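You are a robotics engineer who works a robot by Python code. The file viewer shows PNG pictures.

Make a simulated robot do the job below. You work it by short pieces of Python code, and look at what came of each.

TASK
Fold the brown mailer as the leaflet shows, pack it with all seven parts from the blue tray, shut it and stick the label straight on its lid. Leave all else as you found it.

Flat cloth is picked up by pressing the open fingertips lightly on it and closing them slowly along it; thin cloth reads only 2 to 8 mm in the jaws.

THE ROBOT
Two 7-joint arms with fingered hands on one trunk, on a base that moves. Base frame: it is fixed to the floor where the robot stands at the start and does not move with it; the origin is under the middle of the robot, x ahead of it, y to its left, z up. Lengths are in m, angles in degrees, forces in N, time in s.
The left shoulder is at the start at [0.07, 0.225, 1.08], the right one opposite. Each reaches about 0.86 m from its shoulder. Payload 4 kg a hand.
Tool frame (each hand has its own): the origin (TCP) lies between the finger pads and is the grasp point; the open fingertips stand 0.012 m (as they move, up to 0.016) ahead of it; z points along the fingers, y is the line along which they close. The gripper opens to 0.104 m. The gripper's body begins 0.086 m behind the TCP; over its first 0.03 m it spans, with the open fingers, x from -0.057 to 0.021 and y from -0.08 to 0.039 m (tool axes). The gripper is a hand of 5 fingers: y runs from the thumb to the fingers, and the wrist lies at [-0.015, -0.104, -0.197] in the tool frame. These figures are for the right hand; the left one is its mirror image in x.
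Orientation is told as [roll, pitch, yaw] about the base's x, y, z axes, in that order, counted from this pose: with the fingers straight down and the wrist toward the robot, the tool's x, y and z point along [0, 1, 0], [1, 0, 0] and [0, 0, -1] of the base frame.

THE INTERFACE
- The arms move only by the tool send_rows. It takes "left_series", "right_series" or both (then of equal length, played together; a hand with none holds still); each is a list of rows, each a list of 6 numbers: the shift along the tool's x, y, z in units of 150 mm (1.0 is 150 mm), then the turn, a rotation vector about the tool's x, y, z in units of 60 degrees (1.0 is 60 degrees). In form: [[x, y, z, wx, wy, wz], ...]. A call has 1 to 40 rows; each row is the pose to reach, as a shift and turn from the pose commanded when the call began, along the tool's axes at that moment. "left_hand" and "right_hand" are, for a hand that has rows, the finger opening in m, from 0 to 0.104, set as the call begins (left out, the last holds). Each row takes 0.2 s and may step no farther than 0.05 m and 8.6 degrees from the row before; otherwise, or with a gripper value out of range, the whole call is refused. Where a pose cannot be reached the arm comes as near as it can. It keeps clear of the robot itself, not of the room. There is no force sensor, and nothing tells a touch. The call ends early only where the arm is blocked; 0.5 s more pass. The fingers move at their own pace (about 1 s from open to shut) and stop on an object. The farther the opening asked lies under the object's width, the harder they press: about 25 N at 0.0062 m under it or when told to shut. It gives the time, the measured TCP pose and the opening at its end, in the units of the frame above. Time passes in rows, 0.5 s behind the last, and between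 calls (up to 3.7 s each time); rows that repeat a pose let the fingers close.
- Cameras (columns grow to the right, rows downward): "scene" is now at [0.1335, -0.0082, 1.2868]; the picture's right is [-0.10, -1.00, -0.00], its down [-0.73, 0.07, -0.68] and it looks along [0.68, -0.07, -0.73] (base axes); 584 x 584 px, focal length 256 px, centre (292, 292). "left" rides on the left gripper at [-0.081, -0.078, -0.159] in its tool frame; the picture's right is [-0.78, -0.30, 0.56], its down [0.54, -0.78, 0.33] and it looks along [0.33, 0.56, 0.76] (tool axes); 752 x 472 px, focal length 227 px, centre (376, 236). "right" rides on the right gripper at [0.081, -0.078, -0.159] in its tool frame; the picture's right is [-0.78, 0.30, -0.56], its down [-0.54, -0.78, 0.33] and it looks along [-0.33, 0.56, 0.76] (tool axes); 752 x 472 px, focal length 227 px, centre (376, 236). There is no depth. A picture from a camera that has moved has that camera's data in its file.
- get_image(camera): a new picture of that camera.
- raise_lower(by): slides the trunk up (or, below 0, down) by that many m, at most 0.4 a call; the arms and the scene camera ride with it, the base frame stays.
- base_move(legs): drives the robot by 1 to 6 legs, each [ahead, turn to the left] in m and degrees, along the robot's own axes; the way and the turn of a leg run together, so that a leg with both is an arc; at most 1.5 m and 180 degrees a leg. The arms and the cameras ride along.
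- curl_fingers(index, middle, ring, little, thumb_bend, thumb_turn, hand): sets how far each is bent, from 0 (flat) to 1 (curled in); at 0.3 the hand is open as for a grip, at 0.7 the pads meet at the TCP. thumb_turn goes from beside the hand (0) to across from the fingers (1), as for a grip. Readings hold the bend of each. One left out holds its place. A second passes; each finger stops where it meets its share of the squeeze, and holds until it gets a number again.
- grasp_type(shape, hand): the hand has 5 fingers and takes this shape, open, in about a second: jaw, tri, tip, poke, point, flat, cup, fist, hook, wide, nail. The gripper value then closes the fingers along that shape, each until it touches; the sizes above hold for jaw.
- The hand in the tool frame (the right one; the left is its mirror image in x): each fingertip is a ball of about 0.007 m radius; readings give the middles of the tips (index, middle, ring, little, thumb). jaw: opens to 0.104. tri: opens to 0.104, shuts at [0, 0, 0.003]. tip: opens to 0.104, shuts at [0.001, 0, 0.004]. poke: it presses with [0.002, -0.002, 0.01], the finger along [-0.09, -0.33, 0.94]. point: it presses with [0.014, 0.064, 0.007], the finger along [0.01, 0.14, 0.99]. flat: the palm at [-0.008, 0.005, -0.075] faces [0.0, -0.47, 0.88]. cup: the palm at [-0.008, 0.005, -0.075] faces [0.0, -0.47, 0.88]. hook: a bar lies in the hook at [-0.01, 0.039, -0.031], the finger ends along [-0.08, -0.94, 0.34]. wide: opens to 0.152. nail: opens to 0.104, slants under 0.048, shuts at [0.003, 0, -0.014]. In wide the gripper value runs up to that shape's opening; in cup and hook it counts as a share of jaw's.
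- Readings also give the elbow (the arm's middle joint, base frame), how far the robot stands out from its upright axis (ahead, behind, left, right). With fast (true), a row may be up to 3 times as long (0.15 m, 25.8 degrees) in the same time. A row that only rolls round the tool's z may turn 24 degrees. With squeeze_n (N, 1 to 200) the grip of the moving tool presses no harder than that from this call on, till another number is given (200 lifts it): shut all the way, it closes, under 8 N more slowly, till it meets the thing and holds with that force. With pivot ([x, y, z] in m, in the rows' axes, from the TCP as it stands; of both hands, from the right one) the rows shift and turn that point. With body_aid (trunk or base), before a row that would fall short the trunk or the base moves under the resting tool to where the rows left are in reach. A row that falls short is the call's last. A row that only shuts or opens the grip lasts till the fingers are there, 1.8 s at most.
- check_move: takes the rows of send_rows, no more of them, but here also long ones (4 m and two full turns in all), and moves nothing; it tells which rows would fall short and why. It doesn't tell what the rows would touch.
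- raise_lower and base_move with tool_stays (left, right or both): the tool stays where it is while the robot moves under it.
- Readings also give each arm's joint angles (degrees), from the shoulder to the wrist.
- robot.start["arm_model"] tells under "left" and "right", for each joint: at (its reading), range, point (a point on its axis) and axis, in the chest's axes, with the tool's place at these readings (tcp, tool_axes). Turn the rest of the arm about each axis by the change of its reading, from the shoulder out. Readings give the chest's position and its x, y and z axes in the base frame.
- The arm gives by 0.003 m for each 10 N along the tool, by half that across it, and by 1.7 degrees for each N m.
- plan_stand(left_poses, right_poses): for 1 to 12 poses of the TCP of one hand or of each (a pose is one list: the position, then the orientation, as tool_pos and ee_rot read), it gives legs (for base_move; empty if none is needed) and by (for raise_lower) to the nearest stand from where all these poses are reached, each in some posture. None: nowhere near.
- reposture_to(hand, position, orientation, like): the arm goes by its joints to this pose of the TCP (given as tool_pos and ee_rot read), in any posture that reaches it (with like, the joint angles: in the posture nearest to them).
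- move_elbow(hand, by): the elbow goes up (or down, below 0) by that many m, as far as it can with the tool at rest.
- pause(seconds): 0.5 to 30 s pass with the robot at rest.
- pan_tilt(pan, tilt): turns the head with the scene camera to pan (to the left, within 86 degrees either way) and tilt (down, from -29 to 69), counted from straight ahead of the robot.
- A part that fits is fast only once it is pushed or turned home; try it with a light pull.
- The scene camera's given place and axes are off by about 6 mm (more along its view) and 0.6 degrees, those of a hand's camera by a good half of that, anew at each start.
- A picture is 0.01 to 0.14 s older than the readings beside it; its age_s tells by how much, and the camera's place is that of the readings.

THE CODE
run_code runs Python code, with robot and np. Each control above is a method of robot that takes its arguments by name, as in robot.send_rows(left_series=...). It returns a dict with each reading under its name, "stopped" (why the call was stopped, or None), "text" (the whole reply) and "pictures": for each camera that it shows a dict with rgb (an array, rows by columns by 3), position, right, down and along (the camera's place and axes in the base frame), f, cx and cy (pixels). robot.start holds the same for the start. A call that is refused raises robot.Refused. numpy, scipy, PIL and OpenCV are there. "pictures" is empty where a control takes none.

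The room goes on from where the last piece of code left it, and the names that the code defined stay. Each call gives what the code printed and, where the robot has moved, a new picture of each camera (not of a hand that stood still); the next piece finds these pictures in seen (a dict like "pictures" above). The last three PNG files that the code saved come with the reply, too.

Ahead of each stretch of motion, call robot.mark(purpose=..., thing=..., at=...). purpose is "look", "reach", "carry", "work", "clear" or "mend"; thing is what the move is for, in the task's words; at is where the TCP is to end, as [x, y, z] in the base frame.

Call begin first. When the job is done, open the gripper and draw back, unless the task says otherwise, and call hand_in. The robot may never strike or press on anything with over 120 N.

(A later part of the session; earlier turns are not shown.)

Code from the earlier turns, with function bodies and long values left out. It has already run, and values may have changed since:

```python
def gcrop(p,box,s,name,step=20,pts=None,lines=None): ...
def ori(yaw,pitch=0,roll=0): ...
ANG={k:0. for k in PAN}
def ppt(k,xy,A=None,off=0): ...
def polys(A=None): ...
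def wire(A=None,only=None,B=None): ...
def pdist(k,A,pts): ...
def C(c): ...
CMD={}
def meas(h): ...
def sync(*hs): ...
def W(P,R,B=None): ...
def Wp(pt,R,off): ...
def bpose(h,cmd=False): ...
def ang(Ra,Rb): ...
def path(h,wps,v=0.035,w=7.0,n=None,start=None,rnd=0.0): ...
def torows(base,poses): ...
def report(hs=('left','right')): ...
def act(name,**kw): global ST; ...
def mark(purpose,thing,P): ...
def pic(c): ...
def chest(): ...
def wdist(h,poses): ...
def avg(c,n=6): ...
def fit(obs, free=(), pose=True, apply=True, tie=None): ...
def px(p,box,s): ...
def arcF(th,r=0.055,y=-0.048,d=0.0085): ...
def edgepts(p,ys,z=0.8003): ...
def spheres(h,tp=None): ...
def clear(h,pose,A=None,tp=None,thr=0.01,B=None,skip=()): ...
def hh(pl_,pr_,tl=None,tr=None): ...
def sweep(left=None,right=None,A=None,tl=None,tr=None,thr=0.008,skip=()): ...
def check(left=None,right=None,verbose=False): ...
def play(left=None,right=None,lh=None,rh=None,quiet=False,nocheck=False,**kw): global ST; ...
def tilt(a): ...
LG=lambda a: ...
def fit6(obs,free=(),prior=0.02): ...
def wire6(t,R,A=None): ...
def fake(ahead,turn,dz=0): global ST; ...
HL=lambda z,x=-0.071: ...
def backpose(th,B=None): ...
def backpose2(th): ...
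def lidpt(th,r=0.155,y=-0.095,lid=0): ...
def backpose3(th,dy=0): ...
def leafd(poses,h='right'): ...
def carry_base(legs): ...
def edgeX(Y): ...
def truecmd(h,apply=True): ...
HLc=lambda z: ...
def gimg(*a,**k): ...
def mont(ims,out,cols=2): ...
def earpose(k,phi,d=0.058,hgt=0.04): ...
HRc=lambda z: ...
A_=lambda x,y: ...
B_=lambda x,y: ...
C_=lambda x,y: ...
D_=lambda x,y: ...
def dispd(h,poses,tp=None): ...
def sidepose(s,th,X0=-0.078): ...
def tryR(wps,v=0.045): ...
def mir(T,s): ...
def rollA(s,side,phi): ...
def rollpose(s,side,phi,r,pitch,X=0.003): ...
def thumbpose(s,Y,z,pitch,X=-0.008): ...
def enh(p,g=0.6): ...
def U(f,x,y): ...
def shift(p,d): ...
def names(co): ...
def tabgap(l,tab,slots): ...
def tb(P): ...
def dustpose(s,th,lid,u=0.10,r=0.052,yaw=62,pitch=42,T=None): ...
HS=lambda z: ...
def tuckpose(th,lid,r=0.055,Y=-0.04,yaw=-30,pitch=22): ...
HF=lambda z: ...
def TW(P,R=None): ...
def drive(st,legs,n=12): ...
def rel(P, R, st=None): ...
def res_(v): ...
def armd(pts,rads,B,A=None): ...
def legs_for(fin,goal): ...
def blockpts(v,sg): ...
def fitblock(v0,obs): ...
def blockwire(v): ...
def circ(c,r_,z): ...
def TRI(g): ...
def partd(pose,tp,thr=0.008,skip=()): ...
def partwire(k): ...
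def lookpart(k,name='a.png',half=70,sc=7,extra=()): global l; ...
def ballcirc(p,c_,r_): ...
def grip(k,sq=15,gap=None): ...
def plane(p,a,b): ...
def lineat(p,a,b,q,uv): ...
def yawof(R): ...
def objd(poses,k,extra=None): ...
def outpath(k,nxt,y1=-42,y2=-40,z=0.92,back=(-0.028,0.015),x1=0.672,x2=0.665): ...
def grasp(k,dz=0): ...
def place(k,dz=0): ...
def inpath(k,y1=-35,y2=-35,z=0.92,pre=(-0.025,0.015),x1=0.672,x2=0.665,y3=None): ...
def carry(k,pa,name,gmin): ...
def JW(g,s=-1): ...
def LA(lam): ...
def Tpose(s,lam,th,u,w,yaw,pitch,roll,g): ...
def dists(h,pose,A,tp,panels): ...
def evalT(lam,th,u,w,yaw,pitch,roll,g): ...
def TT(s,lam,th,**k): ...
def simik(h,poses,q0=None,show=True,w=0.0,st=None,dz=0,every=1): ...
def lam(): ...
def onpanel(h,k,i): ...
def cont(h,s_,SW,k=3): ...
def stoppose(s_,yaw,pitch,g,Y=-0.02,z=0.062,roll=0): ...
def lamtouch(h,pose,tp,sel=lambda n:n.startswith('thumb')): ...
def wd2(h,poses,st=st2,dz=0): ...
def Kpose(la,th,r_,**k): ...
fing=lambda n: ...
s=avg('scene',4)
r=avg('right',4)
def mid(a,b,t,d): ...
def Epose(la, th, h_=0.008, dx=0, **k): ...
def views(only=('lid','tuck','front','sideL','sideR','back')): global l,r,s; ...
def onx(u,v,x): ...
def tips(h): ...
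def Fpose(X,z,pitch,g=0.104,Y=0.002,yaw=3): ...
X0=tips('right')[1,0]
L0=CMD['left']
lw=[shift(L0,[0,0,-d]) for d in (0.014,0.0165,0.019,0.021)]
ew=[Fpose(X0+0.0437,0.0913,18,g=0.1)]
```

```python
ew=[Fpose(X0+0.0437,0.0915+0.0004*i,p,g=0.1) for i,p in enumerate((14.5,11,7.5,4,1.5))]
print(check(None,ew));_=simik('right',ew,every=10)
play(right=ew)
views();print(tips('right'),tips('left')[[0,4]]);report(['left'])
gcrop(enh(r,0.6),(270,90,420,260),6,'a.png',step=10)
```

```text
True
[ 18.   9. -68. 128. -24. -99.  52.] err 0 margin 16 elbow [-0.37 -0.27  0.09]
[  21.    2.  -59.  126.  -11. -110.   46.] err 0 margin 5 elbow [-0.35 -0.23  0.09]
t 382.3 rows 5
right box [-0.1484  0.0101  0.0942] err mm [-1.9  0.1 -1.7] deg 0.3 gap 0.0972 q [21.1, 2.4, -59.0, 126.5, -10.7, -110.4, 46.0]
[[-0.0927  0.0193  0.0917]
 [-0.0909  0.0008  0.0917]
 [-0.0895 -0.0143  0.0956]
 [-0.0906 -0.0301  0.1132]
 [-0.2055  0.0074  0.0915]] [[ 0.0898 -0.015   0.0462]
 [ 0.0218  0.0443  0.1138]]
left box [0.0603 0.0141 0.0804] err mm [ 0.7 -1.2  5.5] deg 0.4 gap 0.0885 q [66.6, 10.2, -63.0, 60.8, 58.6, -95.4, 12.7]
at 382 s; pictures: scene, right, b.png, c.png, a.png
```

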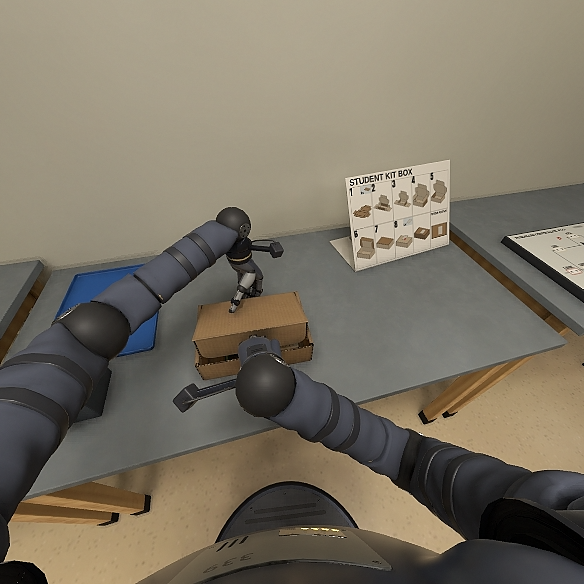

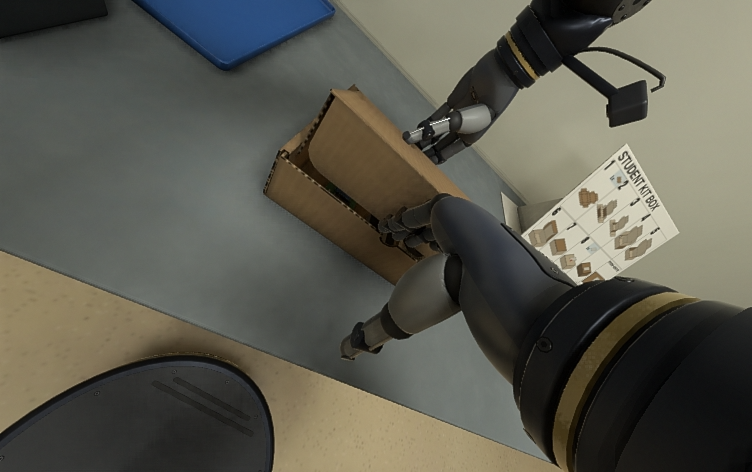

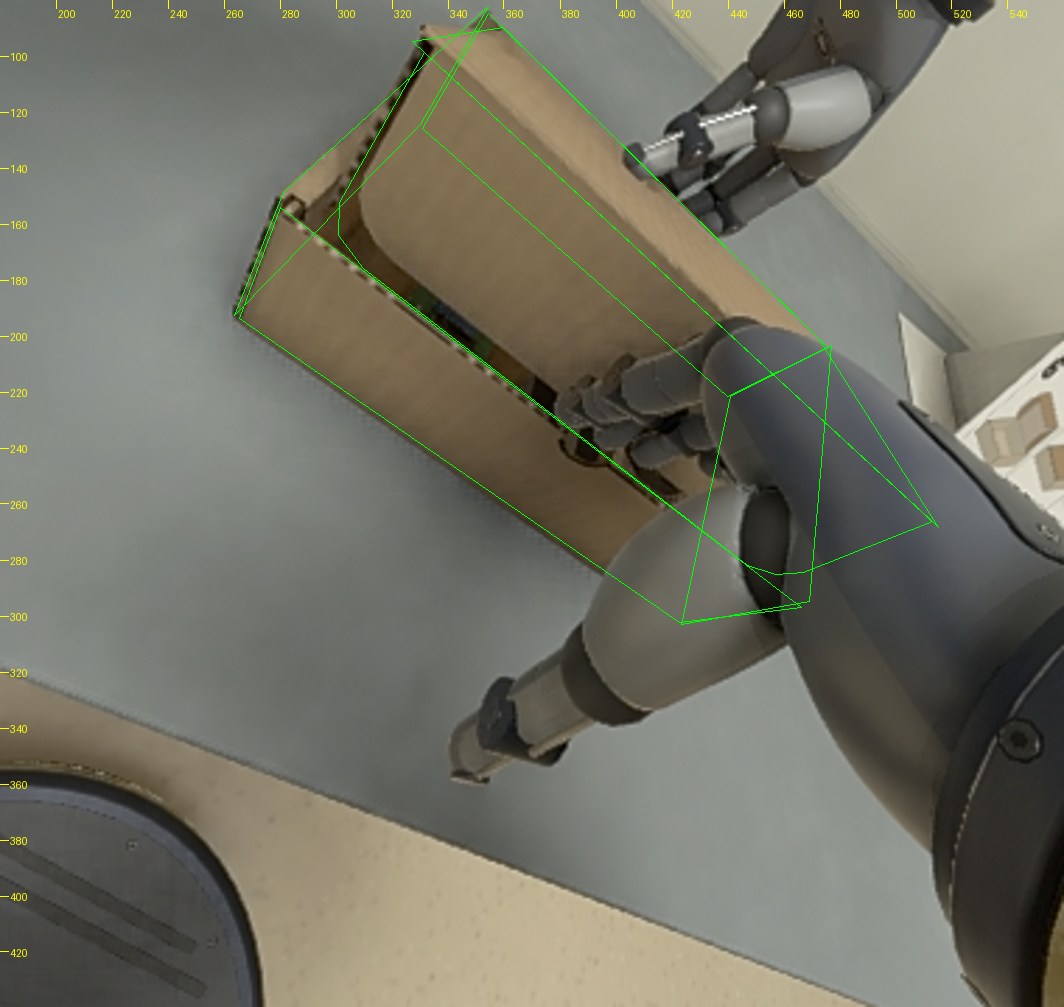

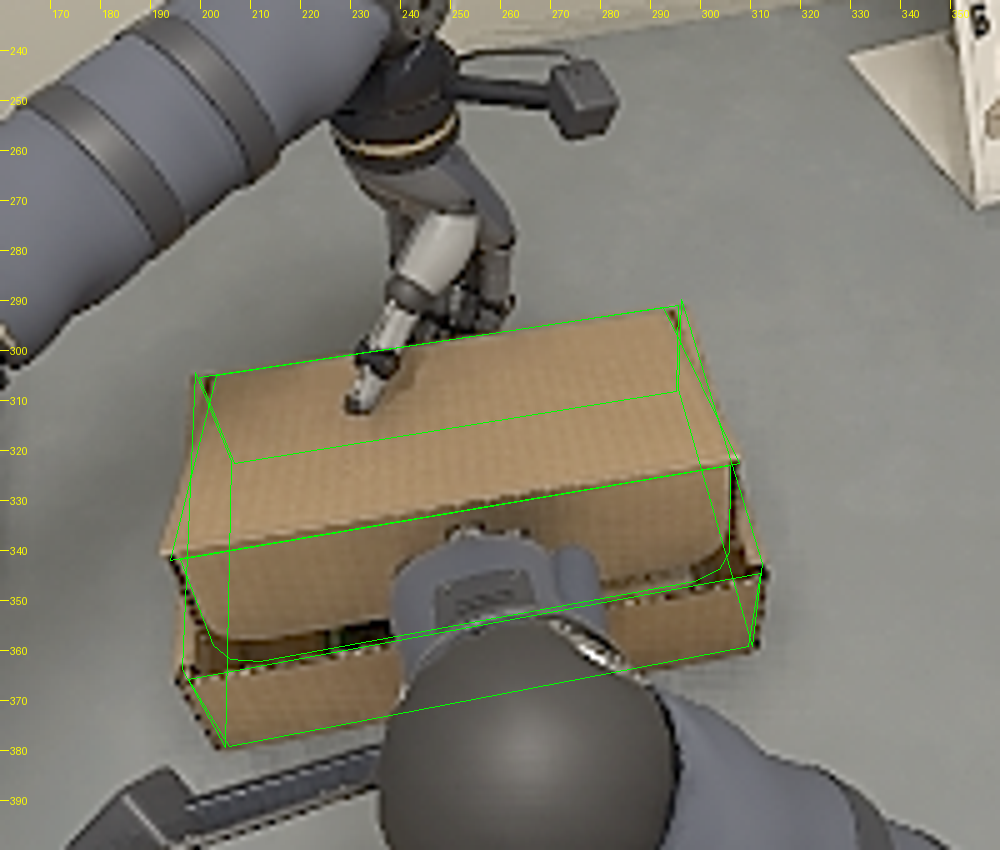

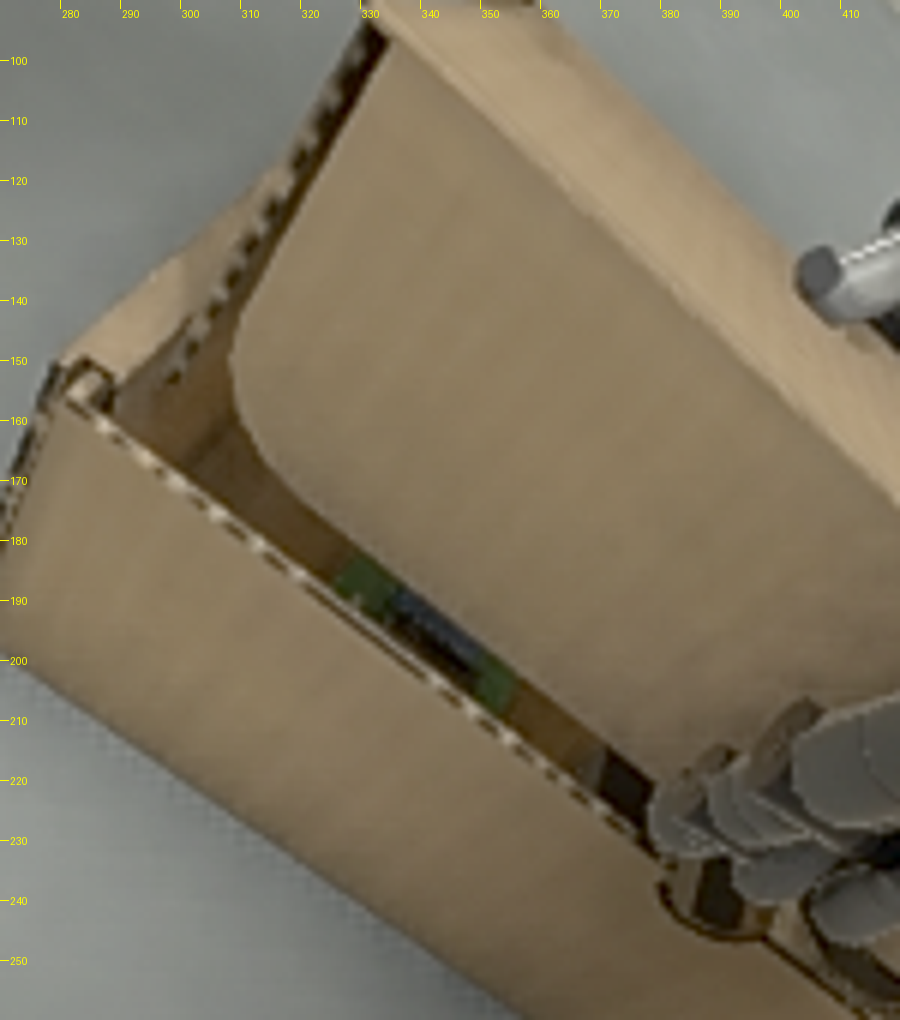

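```python
fr=px(r,(180,80),2.8);fs=px(s,(160,230),5)
obs=[fr(423,28,'lid',(0.334,0.121)),fr(234,314,'floor',(-0.0865,0.134)),fr(276,200,'front',(-0.163,0.134)),fr(386,256,'tuck',(0.407,0.1)),
 fs(162,552,'lid',(0.334,0.121)),fs(741,460,'lid',(0.334,-0.121)),fs(240,640,'tuck',(0.407,0.1)),fs(690,563,'tuck',(0.407,-0.1)),fs(219,750,'floor',(-0.0865,0.134)),fs(757,648,'floor',(-0.0865,-0.134)),
 fs(177,679,'front',(-0.163,0.134)),fs(768,570,'front',(-0.163,-0.134)),fs(195,376,'back',(0.165,0.134)),fs(682,305,'back',(0.165,-0.134))]
fit(obs,free=('lid','tuck'));print(lam(),ppt('tuck',(0.407,0)),ppt('front',(-0.163,0)));print(clear('right',meas('right'),thr=0.008));print(tips('right'))
```

```text
c [ 0.7276 -0.0528  0.8003] yaw 7.0 {'lid': 65.2, 'tuck': 109.6} res [ 0.4  0.4 -0.5 -0.6 -1.1 -0.2 -2.1 -1.5  1.7 -0.1 -0.1 -0.8  4.3  0.   0.4 -0.   0.8 -0.6  0.2 -0.6  0.7  0.1  0.4  0.4 -0.2  0.4  1.2 -0.2]
23.315391424622334 [-0.0755  0.      0.0737] [-0.0901  0.      0.0776]
{'tuck:middle': 5, 'front:index_tip': 6, 'front:middle_tip': 6, 'tuck:ring': 7, 'tuck:ring_tip': 7}
[[-0.093   0.02    0.0917]
 [-0.0911  0.0016  0.0917]
 [-0.0897 -0.0136  0.0956]
 [-0.0907 -0.0293  0.1132]
 [-0.2058  0.0079  0.0915]]
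at 382 s; pictures: none, as the robot has not moved
```

```python
R1=CMD['right'];L1=CMD['left']
lw=[shift(L1,[0,0,-d]) for d in (0.0025,0.005,0.007,0.009,0.0105)]
ew=[shift(R1,[-d,0,0]) for d in (0.002,0.004,0.006,0.009,0.014)]
play(left=lw,right=ew)
ANG.update(lid=LA(15),tuck=99);views();print(tips('right'),tips('left')[[0,4]])
gcrop(enh(r,0.6),(260,80,420,260),6,'a.png',step=10)
```

```text
t 383.8 rows 5
left box [0.0601 0.0157 0.0681] err mm [ 0.8 -0.7  3.7] deg 0.4 gap 0.0891 q [65.6, 10.3, -63.3, 60.7, 58.0, -94.1, 12.7]
right box [-0.1601  0.0117  0.0973] err mm [0.8 1.1 1.4] deg 0.1 gap 0.1019 q [20.2, 2.5, -60.4, 128.4, -12.1, -111.7, 46.4]
[[-0.1044  0.0212  0.095 ]
 [-0.0982  0.0039  0.0951]
 [-0.1016 -0.0114  0.0985]
 [-0.102  -0.0281  0.1165]
 [-0.2171  0.0087  0.0944]] [[ 0.0901 -0.0131  0.0352]
 [ 0.0189  0.0453  0.1023]]
at 384 s; pictures: scene, right, left, b.png, c.png, a.png
```

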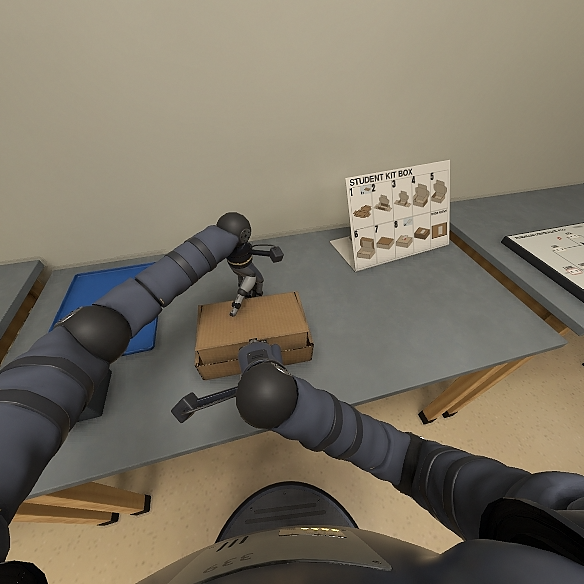

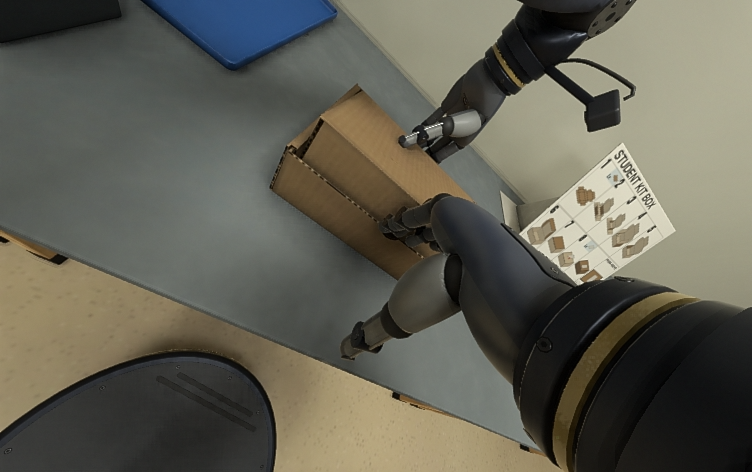

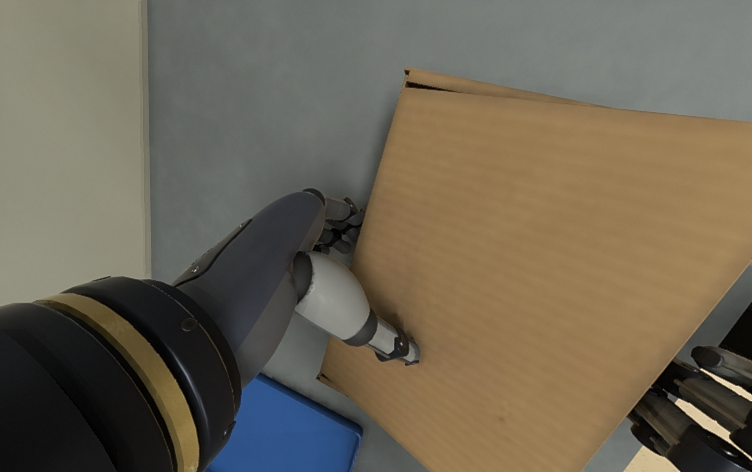

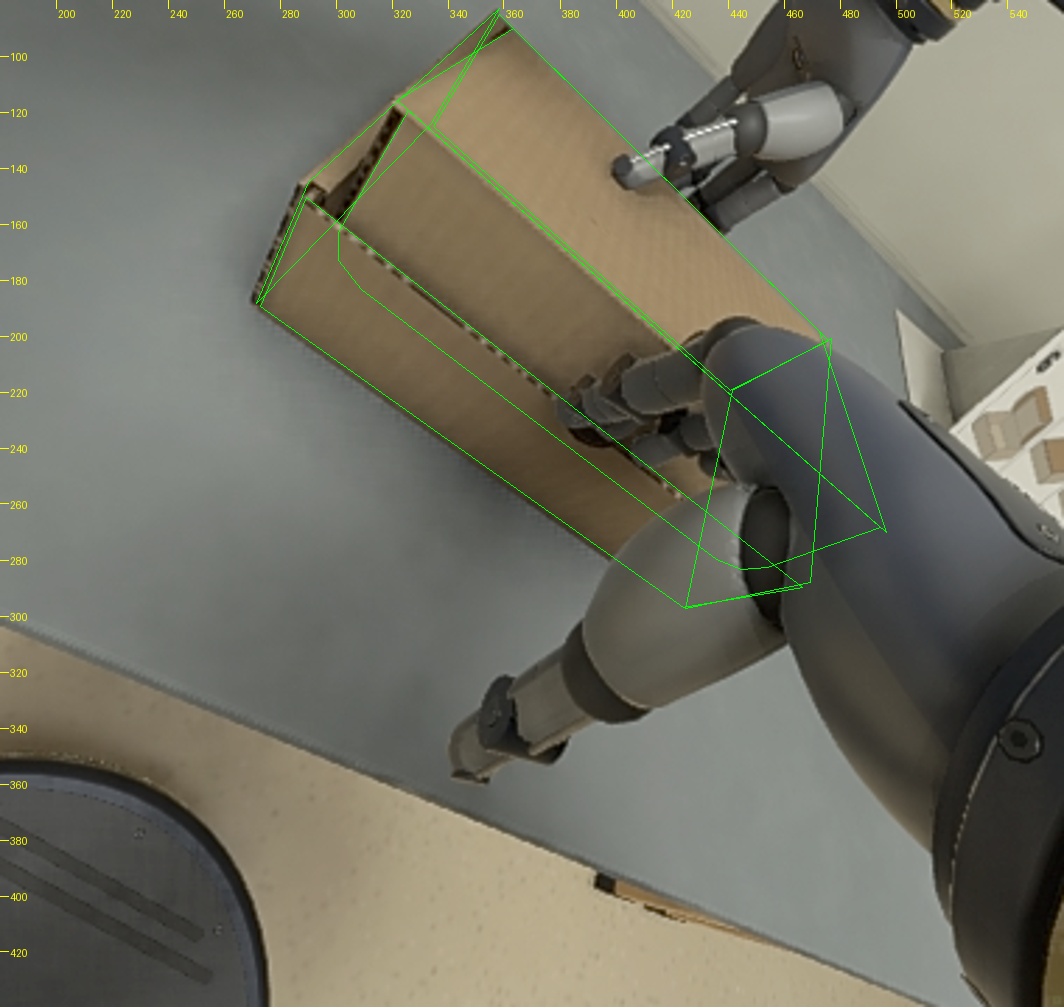

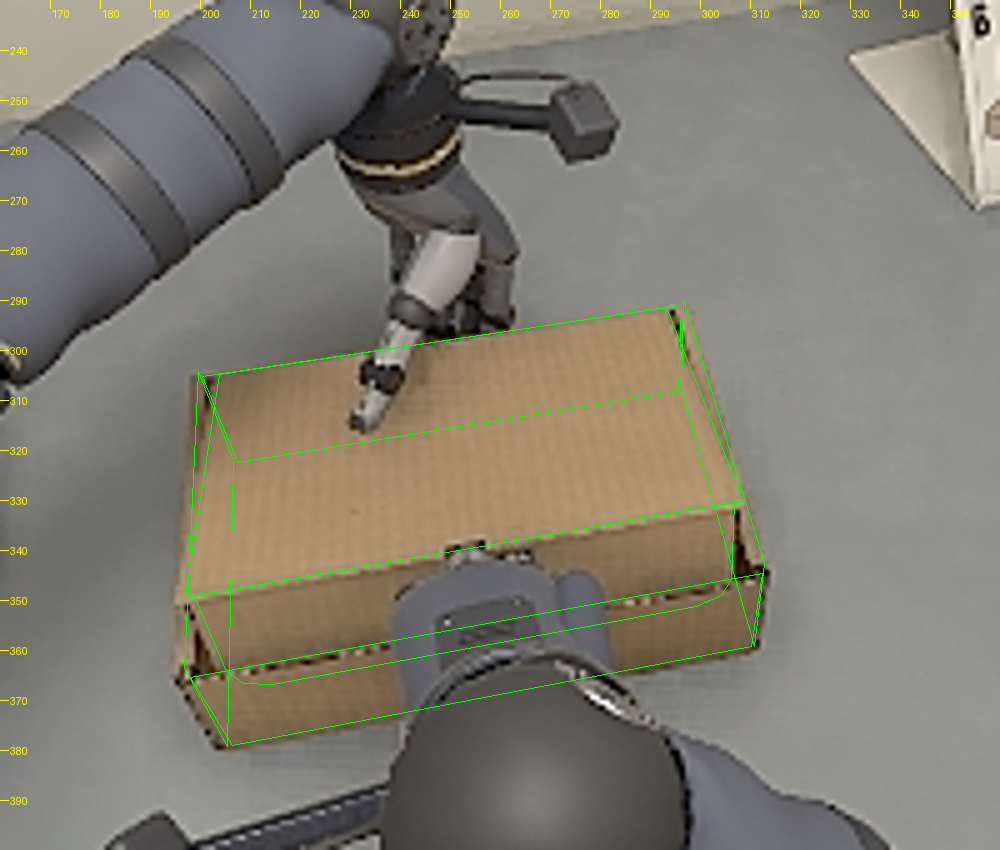

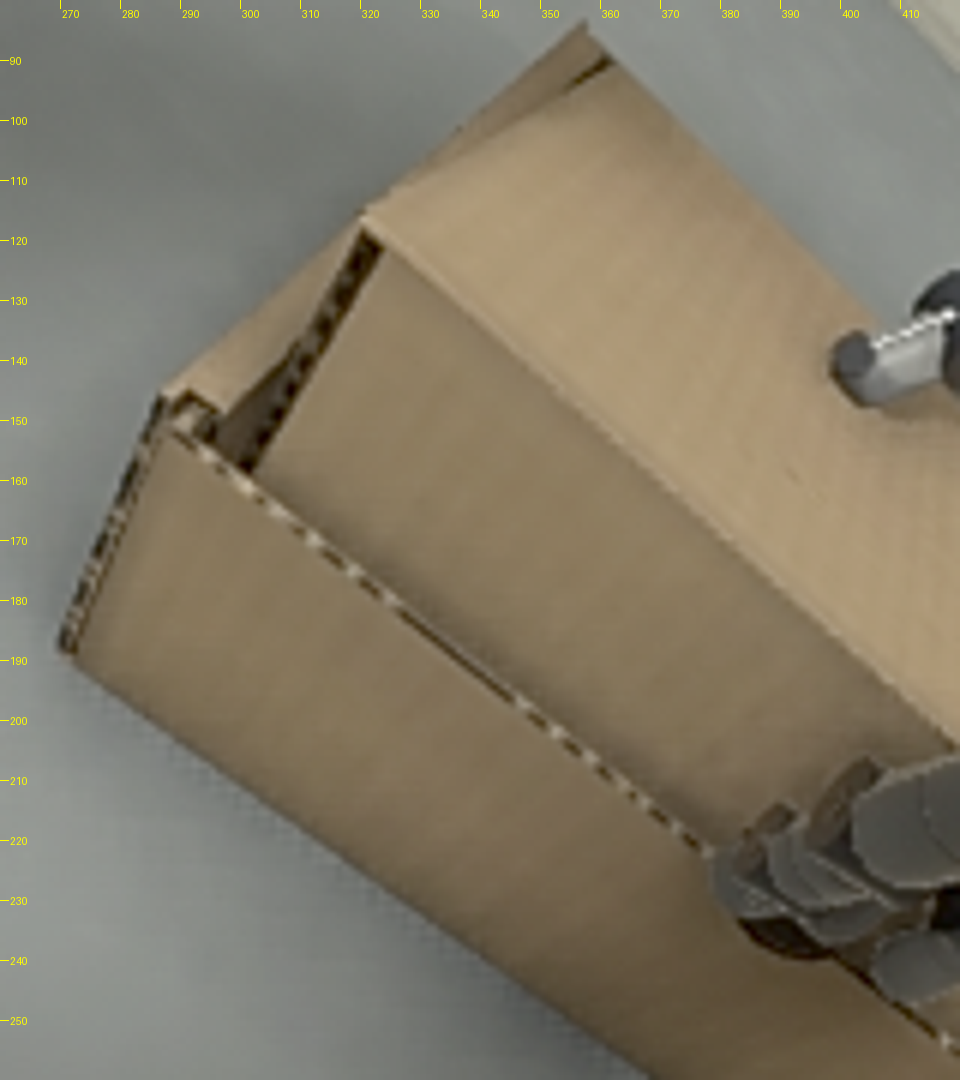

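```python
wr=[Fpose(-0.108,0.125,7,g=0.1),Fpose(-0.09,0.142,12,g=0.1),Fpose(-0.066,0.138,14,g=0.1),Fpose(-0.064,0.127,14,g=0.1)]
pr_=path('right',wr,v=0.022,rnd=0.5)
sweep(right=pr_,tr=JW(0.1,-1),thr=0.008)
dn=[Fpose(-0.064,z,14,g=0.1) for z in (0.118,0.109,0.100,0.092,0.086,0.0825)]
L1=CMD['left'];lw=[L1]*len(pr_)+path('left',[shift(L1,[0.006,0,0.012]),shift(L1,[0.012,0.02,0.06])],n=len(dn))
sweep(left=lw[len(pr_):],right=dn,A={'lid':LA(8)},tr=JW(0.1,-1),thr=0.003,skip=['lid'])
mark('work','lid',dn[-1][0])
play(left=lw,right=pr_+dn)
ANG.update(lid=LA(0),tuck=90);views();print(tips('right'))
gcrop(enh(r,0.6),(240,60,420,260),5,'a.png',step=10)
```

```text
3 L {} R {'lid:index_tip': -1, 'lid:middle_tip': -1, 'lid:ring_tip': 4, 'lid:index': 5, 'tuck:index_tip': 6, 'tuck:index': 6, 'tuck:middle_tip': 7, 'lid:middle': 8} 
0 L {'back:index_tip': 1} R {} 
3 L {} R {'tuck:index': 0} 
4 L {} R {'tuck:index': -4} 
5 L {} R {'tuck:index': -6, 'tuck:little': 1} 
t 386.9 rows 10
left box [0.0721 0.0362 0.1238] err mm [ 0.8 -0.2 -0.6] deg 0.2 gap 0.091 q [69.8, 12.7, -60.4, 62.7, 60.3, -99.7, 11.3]
right box [-0.1199  0.0111  0.0728] err mm [ 0.9  1.1 -0.1] deg 0.3 gap 0.0994 q [20.2, 9.4, -65.9, 124.4, -20.8, -95.4, 53.1]
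[[-0.0643  0.0199  0.0835]
 [-0.0623  0.0034  0.083 ]
 [-0.0631 -0.0121  0.0867]
 [-0.0675 -0.029   0.1039]
 [-0.1749  0.0081  0.0573]]
at 387 s; pictures: scene, right, left, b.png, c.png, a.png
```

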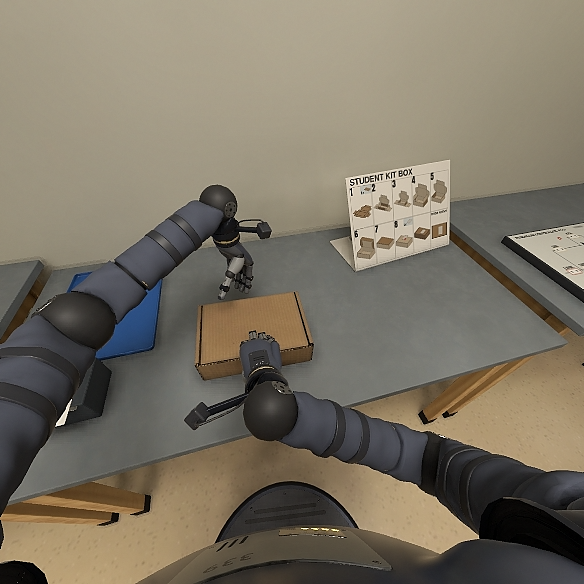

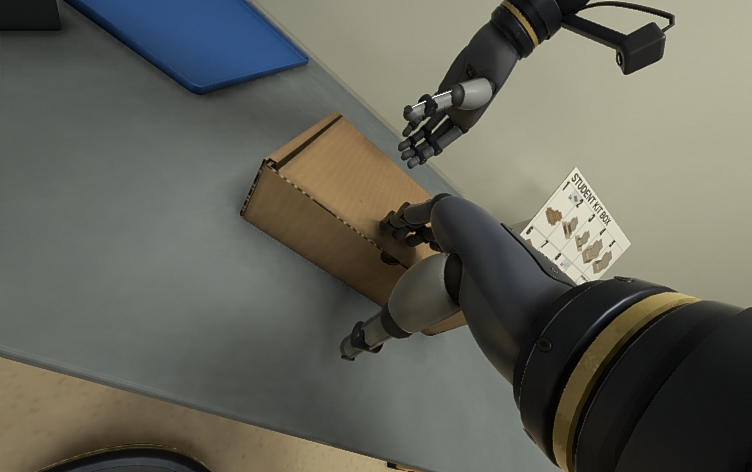

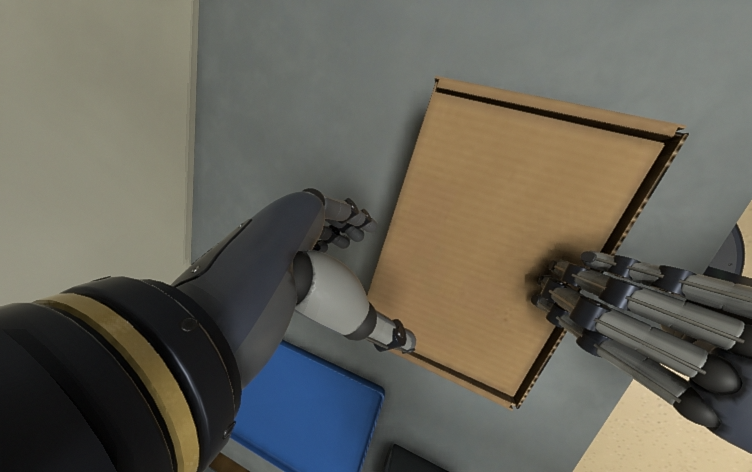

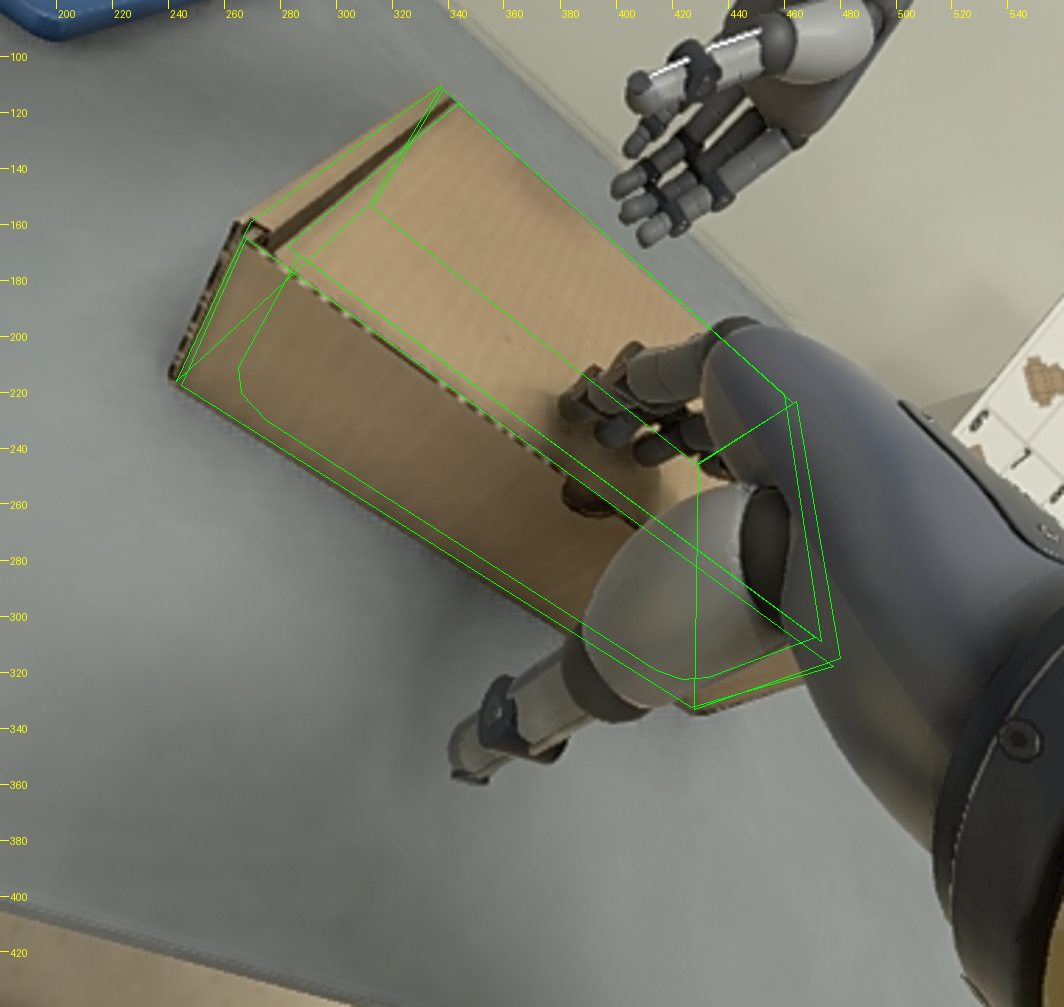

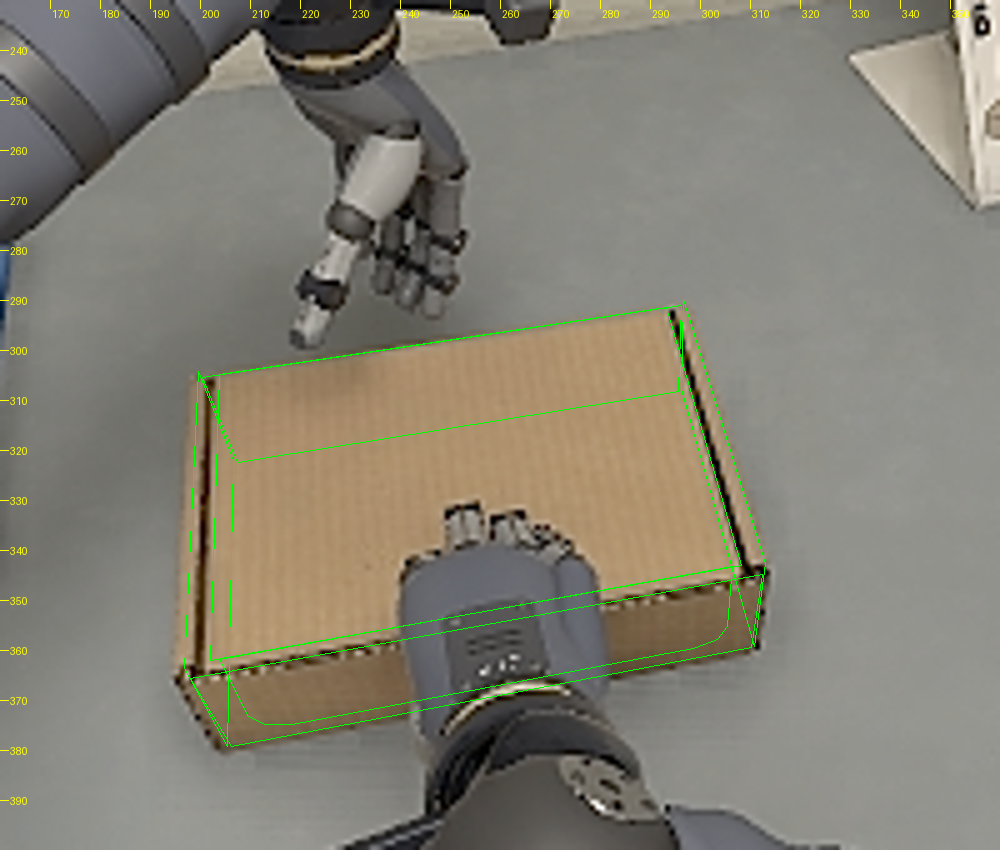

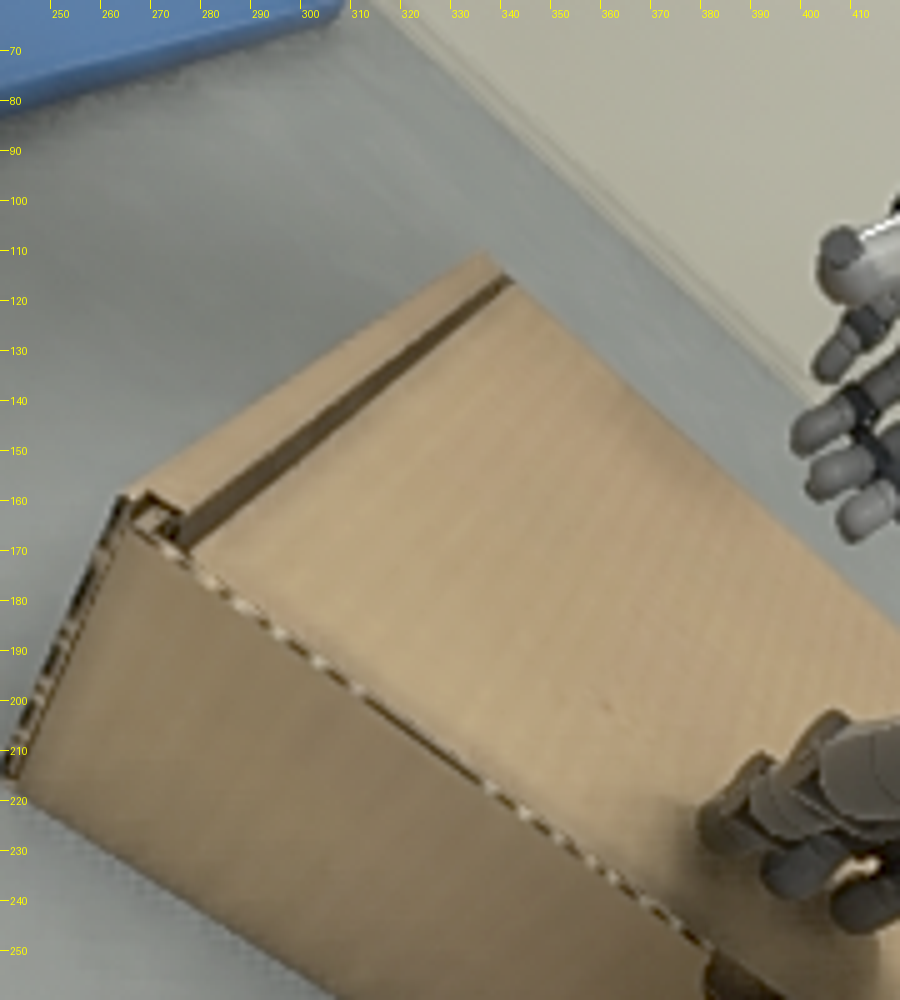

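```python
RW=W((-0.02,-0.21,0.17),ori(60,10))
wr=[shift(CMD['right'],[0,0,0.012])+(0.007,),shift(CMD['right'],[0,-0.01,0.055]),W((-0.075,-0.11,0.165),ori(32,12)),RW]
pr_=path('right',wr,v=0.035,w=7.5,rnd=0.7)
sweep(right=pr_[3:],tr=JW(0.1,-1),thr=0.012);print(wdist('right',pr_).round(2));_=simik('right',pr_,every=4,w=0.02)
mark('clear','lid',RW[0])
play(right=pr_)
s=avg('scene',6);l=avg('left',5);r=avg('right',5)
gcrop(enh(l,0.7),(340,50,720,430),2.7,'a.png',step=20,lines=wire(only=['lid']))
gcrop(enh(r,0.7),(80,20,460,400),2.7,'b.png',step=20,lines=wire(only=['lid']))
gcrop(enh(s,0.7),(180,275,330,395),7,'c.png',step=10,lines=wire(only=['lid']))
```

```text
[0.33 0.32 0.31 0.29 0.28 0.28 0.3  0.32 0.35 0.38 0.42]
[ 20.   9. -65. 125. -21. -96.  52.] err 0 margin 19 elbow [-0.36 -0.27  0.09]
[ 25.  17. -47. 136.   6. -94.  34.] err 0 margin 8 elbow [-0.34 -0.32  0.11]
[ 34.  41. -30. 121.  61. -72.  -2.] err 0 margin 23 elbow [-0.35 -0.44  0.19]
[ 40.  44. -30. 105.  83. -74. -29.] err 0 margin 39 elbow [-0.33 -0.46  0.22]
t 389.7 rows 11
right box [-0.019  -0.2101  0.1688] err mm [ 1.  -0.1 -1.2] deg 0.2 gap 0.0991 q [39.1, 42.5, -28.0, 105.2, 81.3, -75.4, -28.8]
at 390 s; pictures: scene, right, a.png, b.png, c.png
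```

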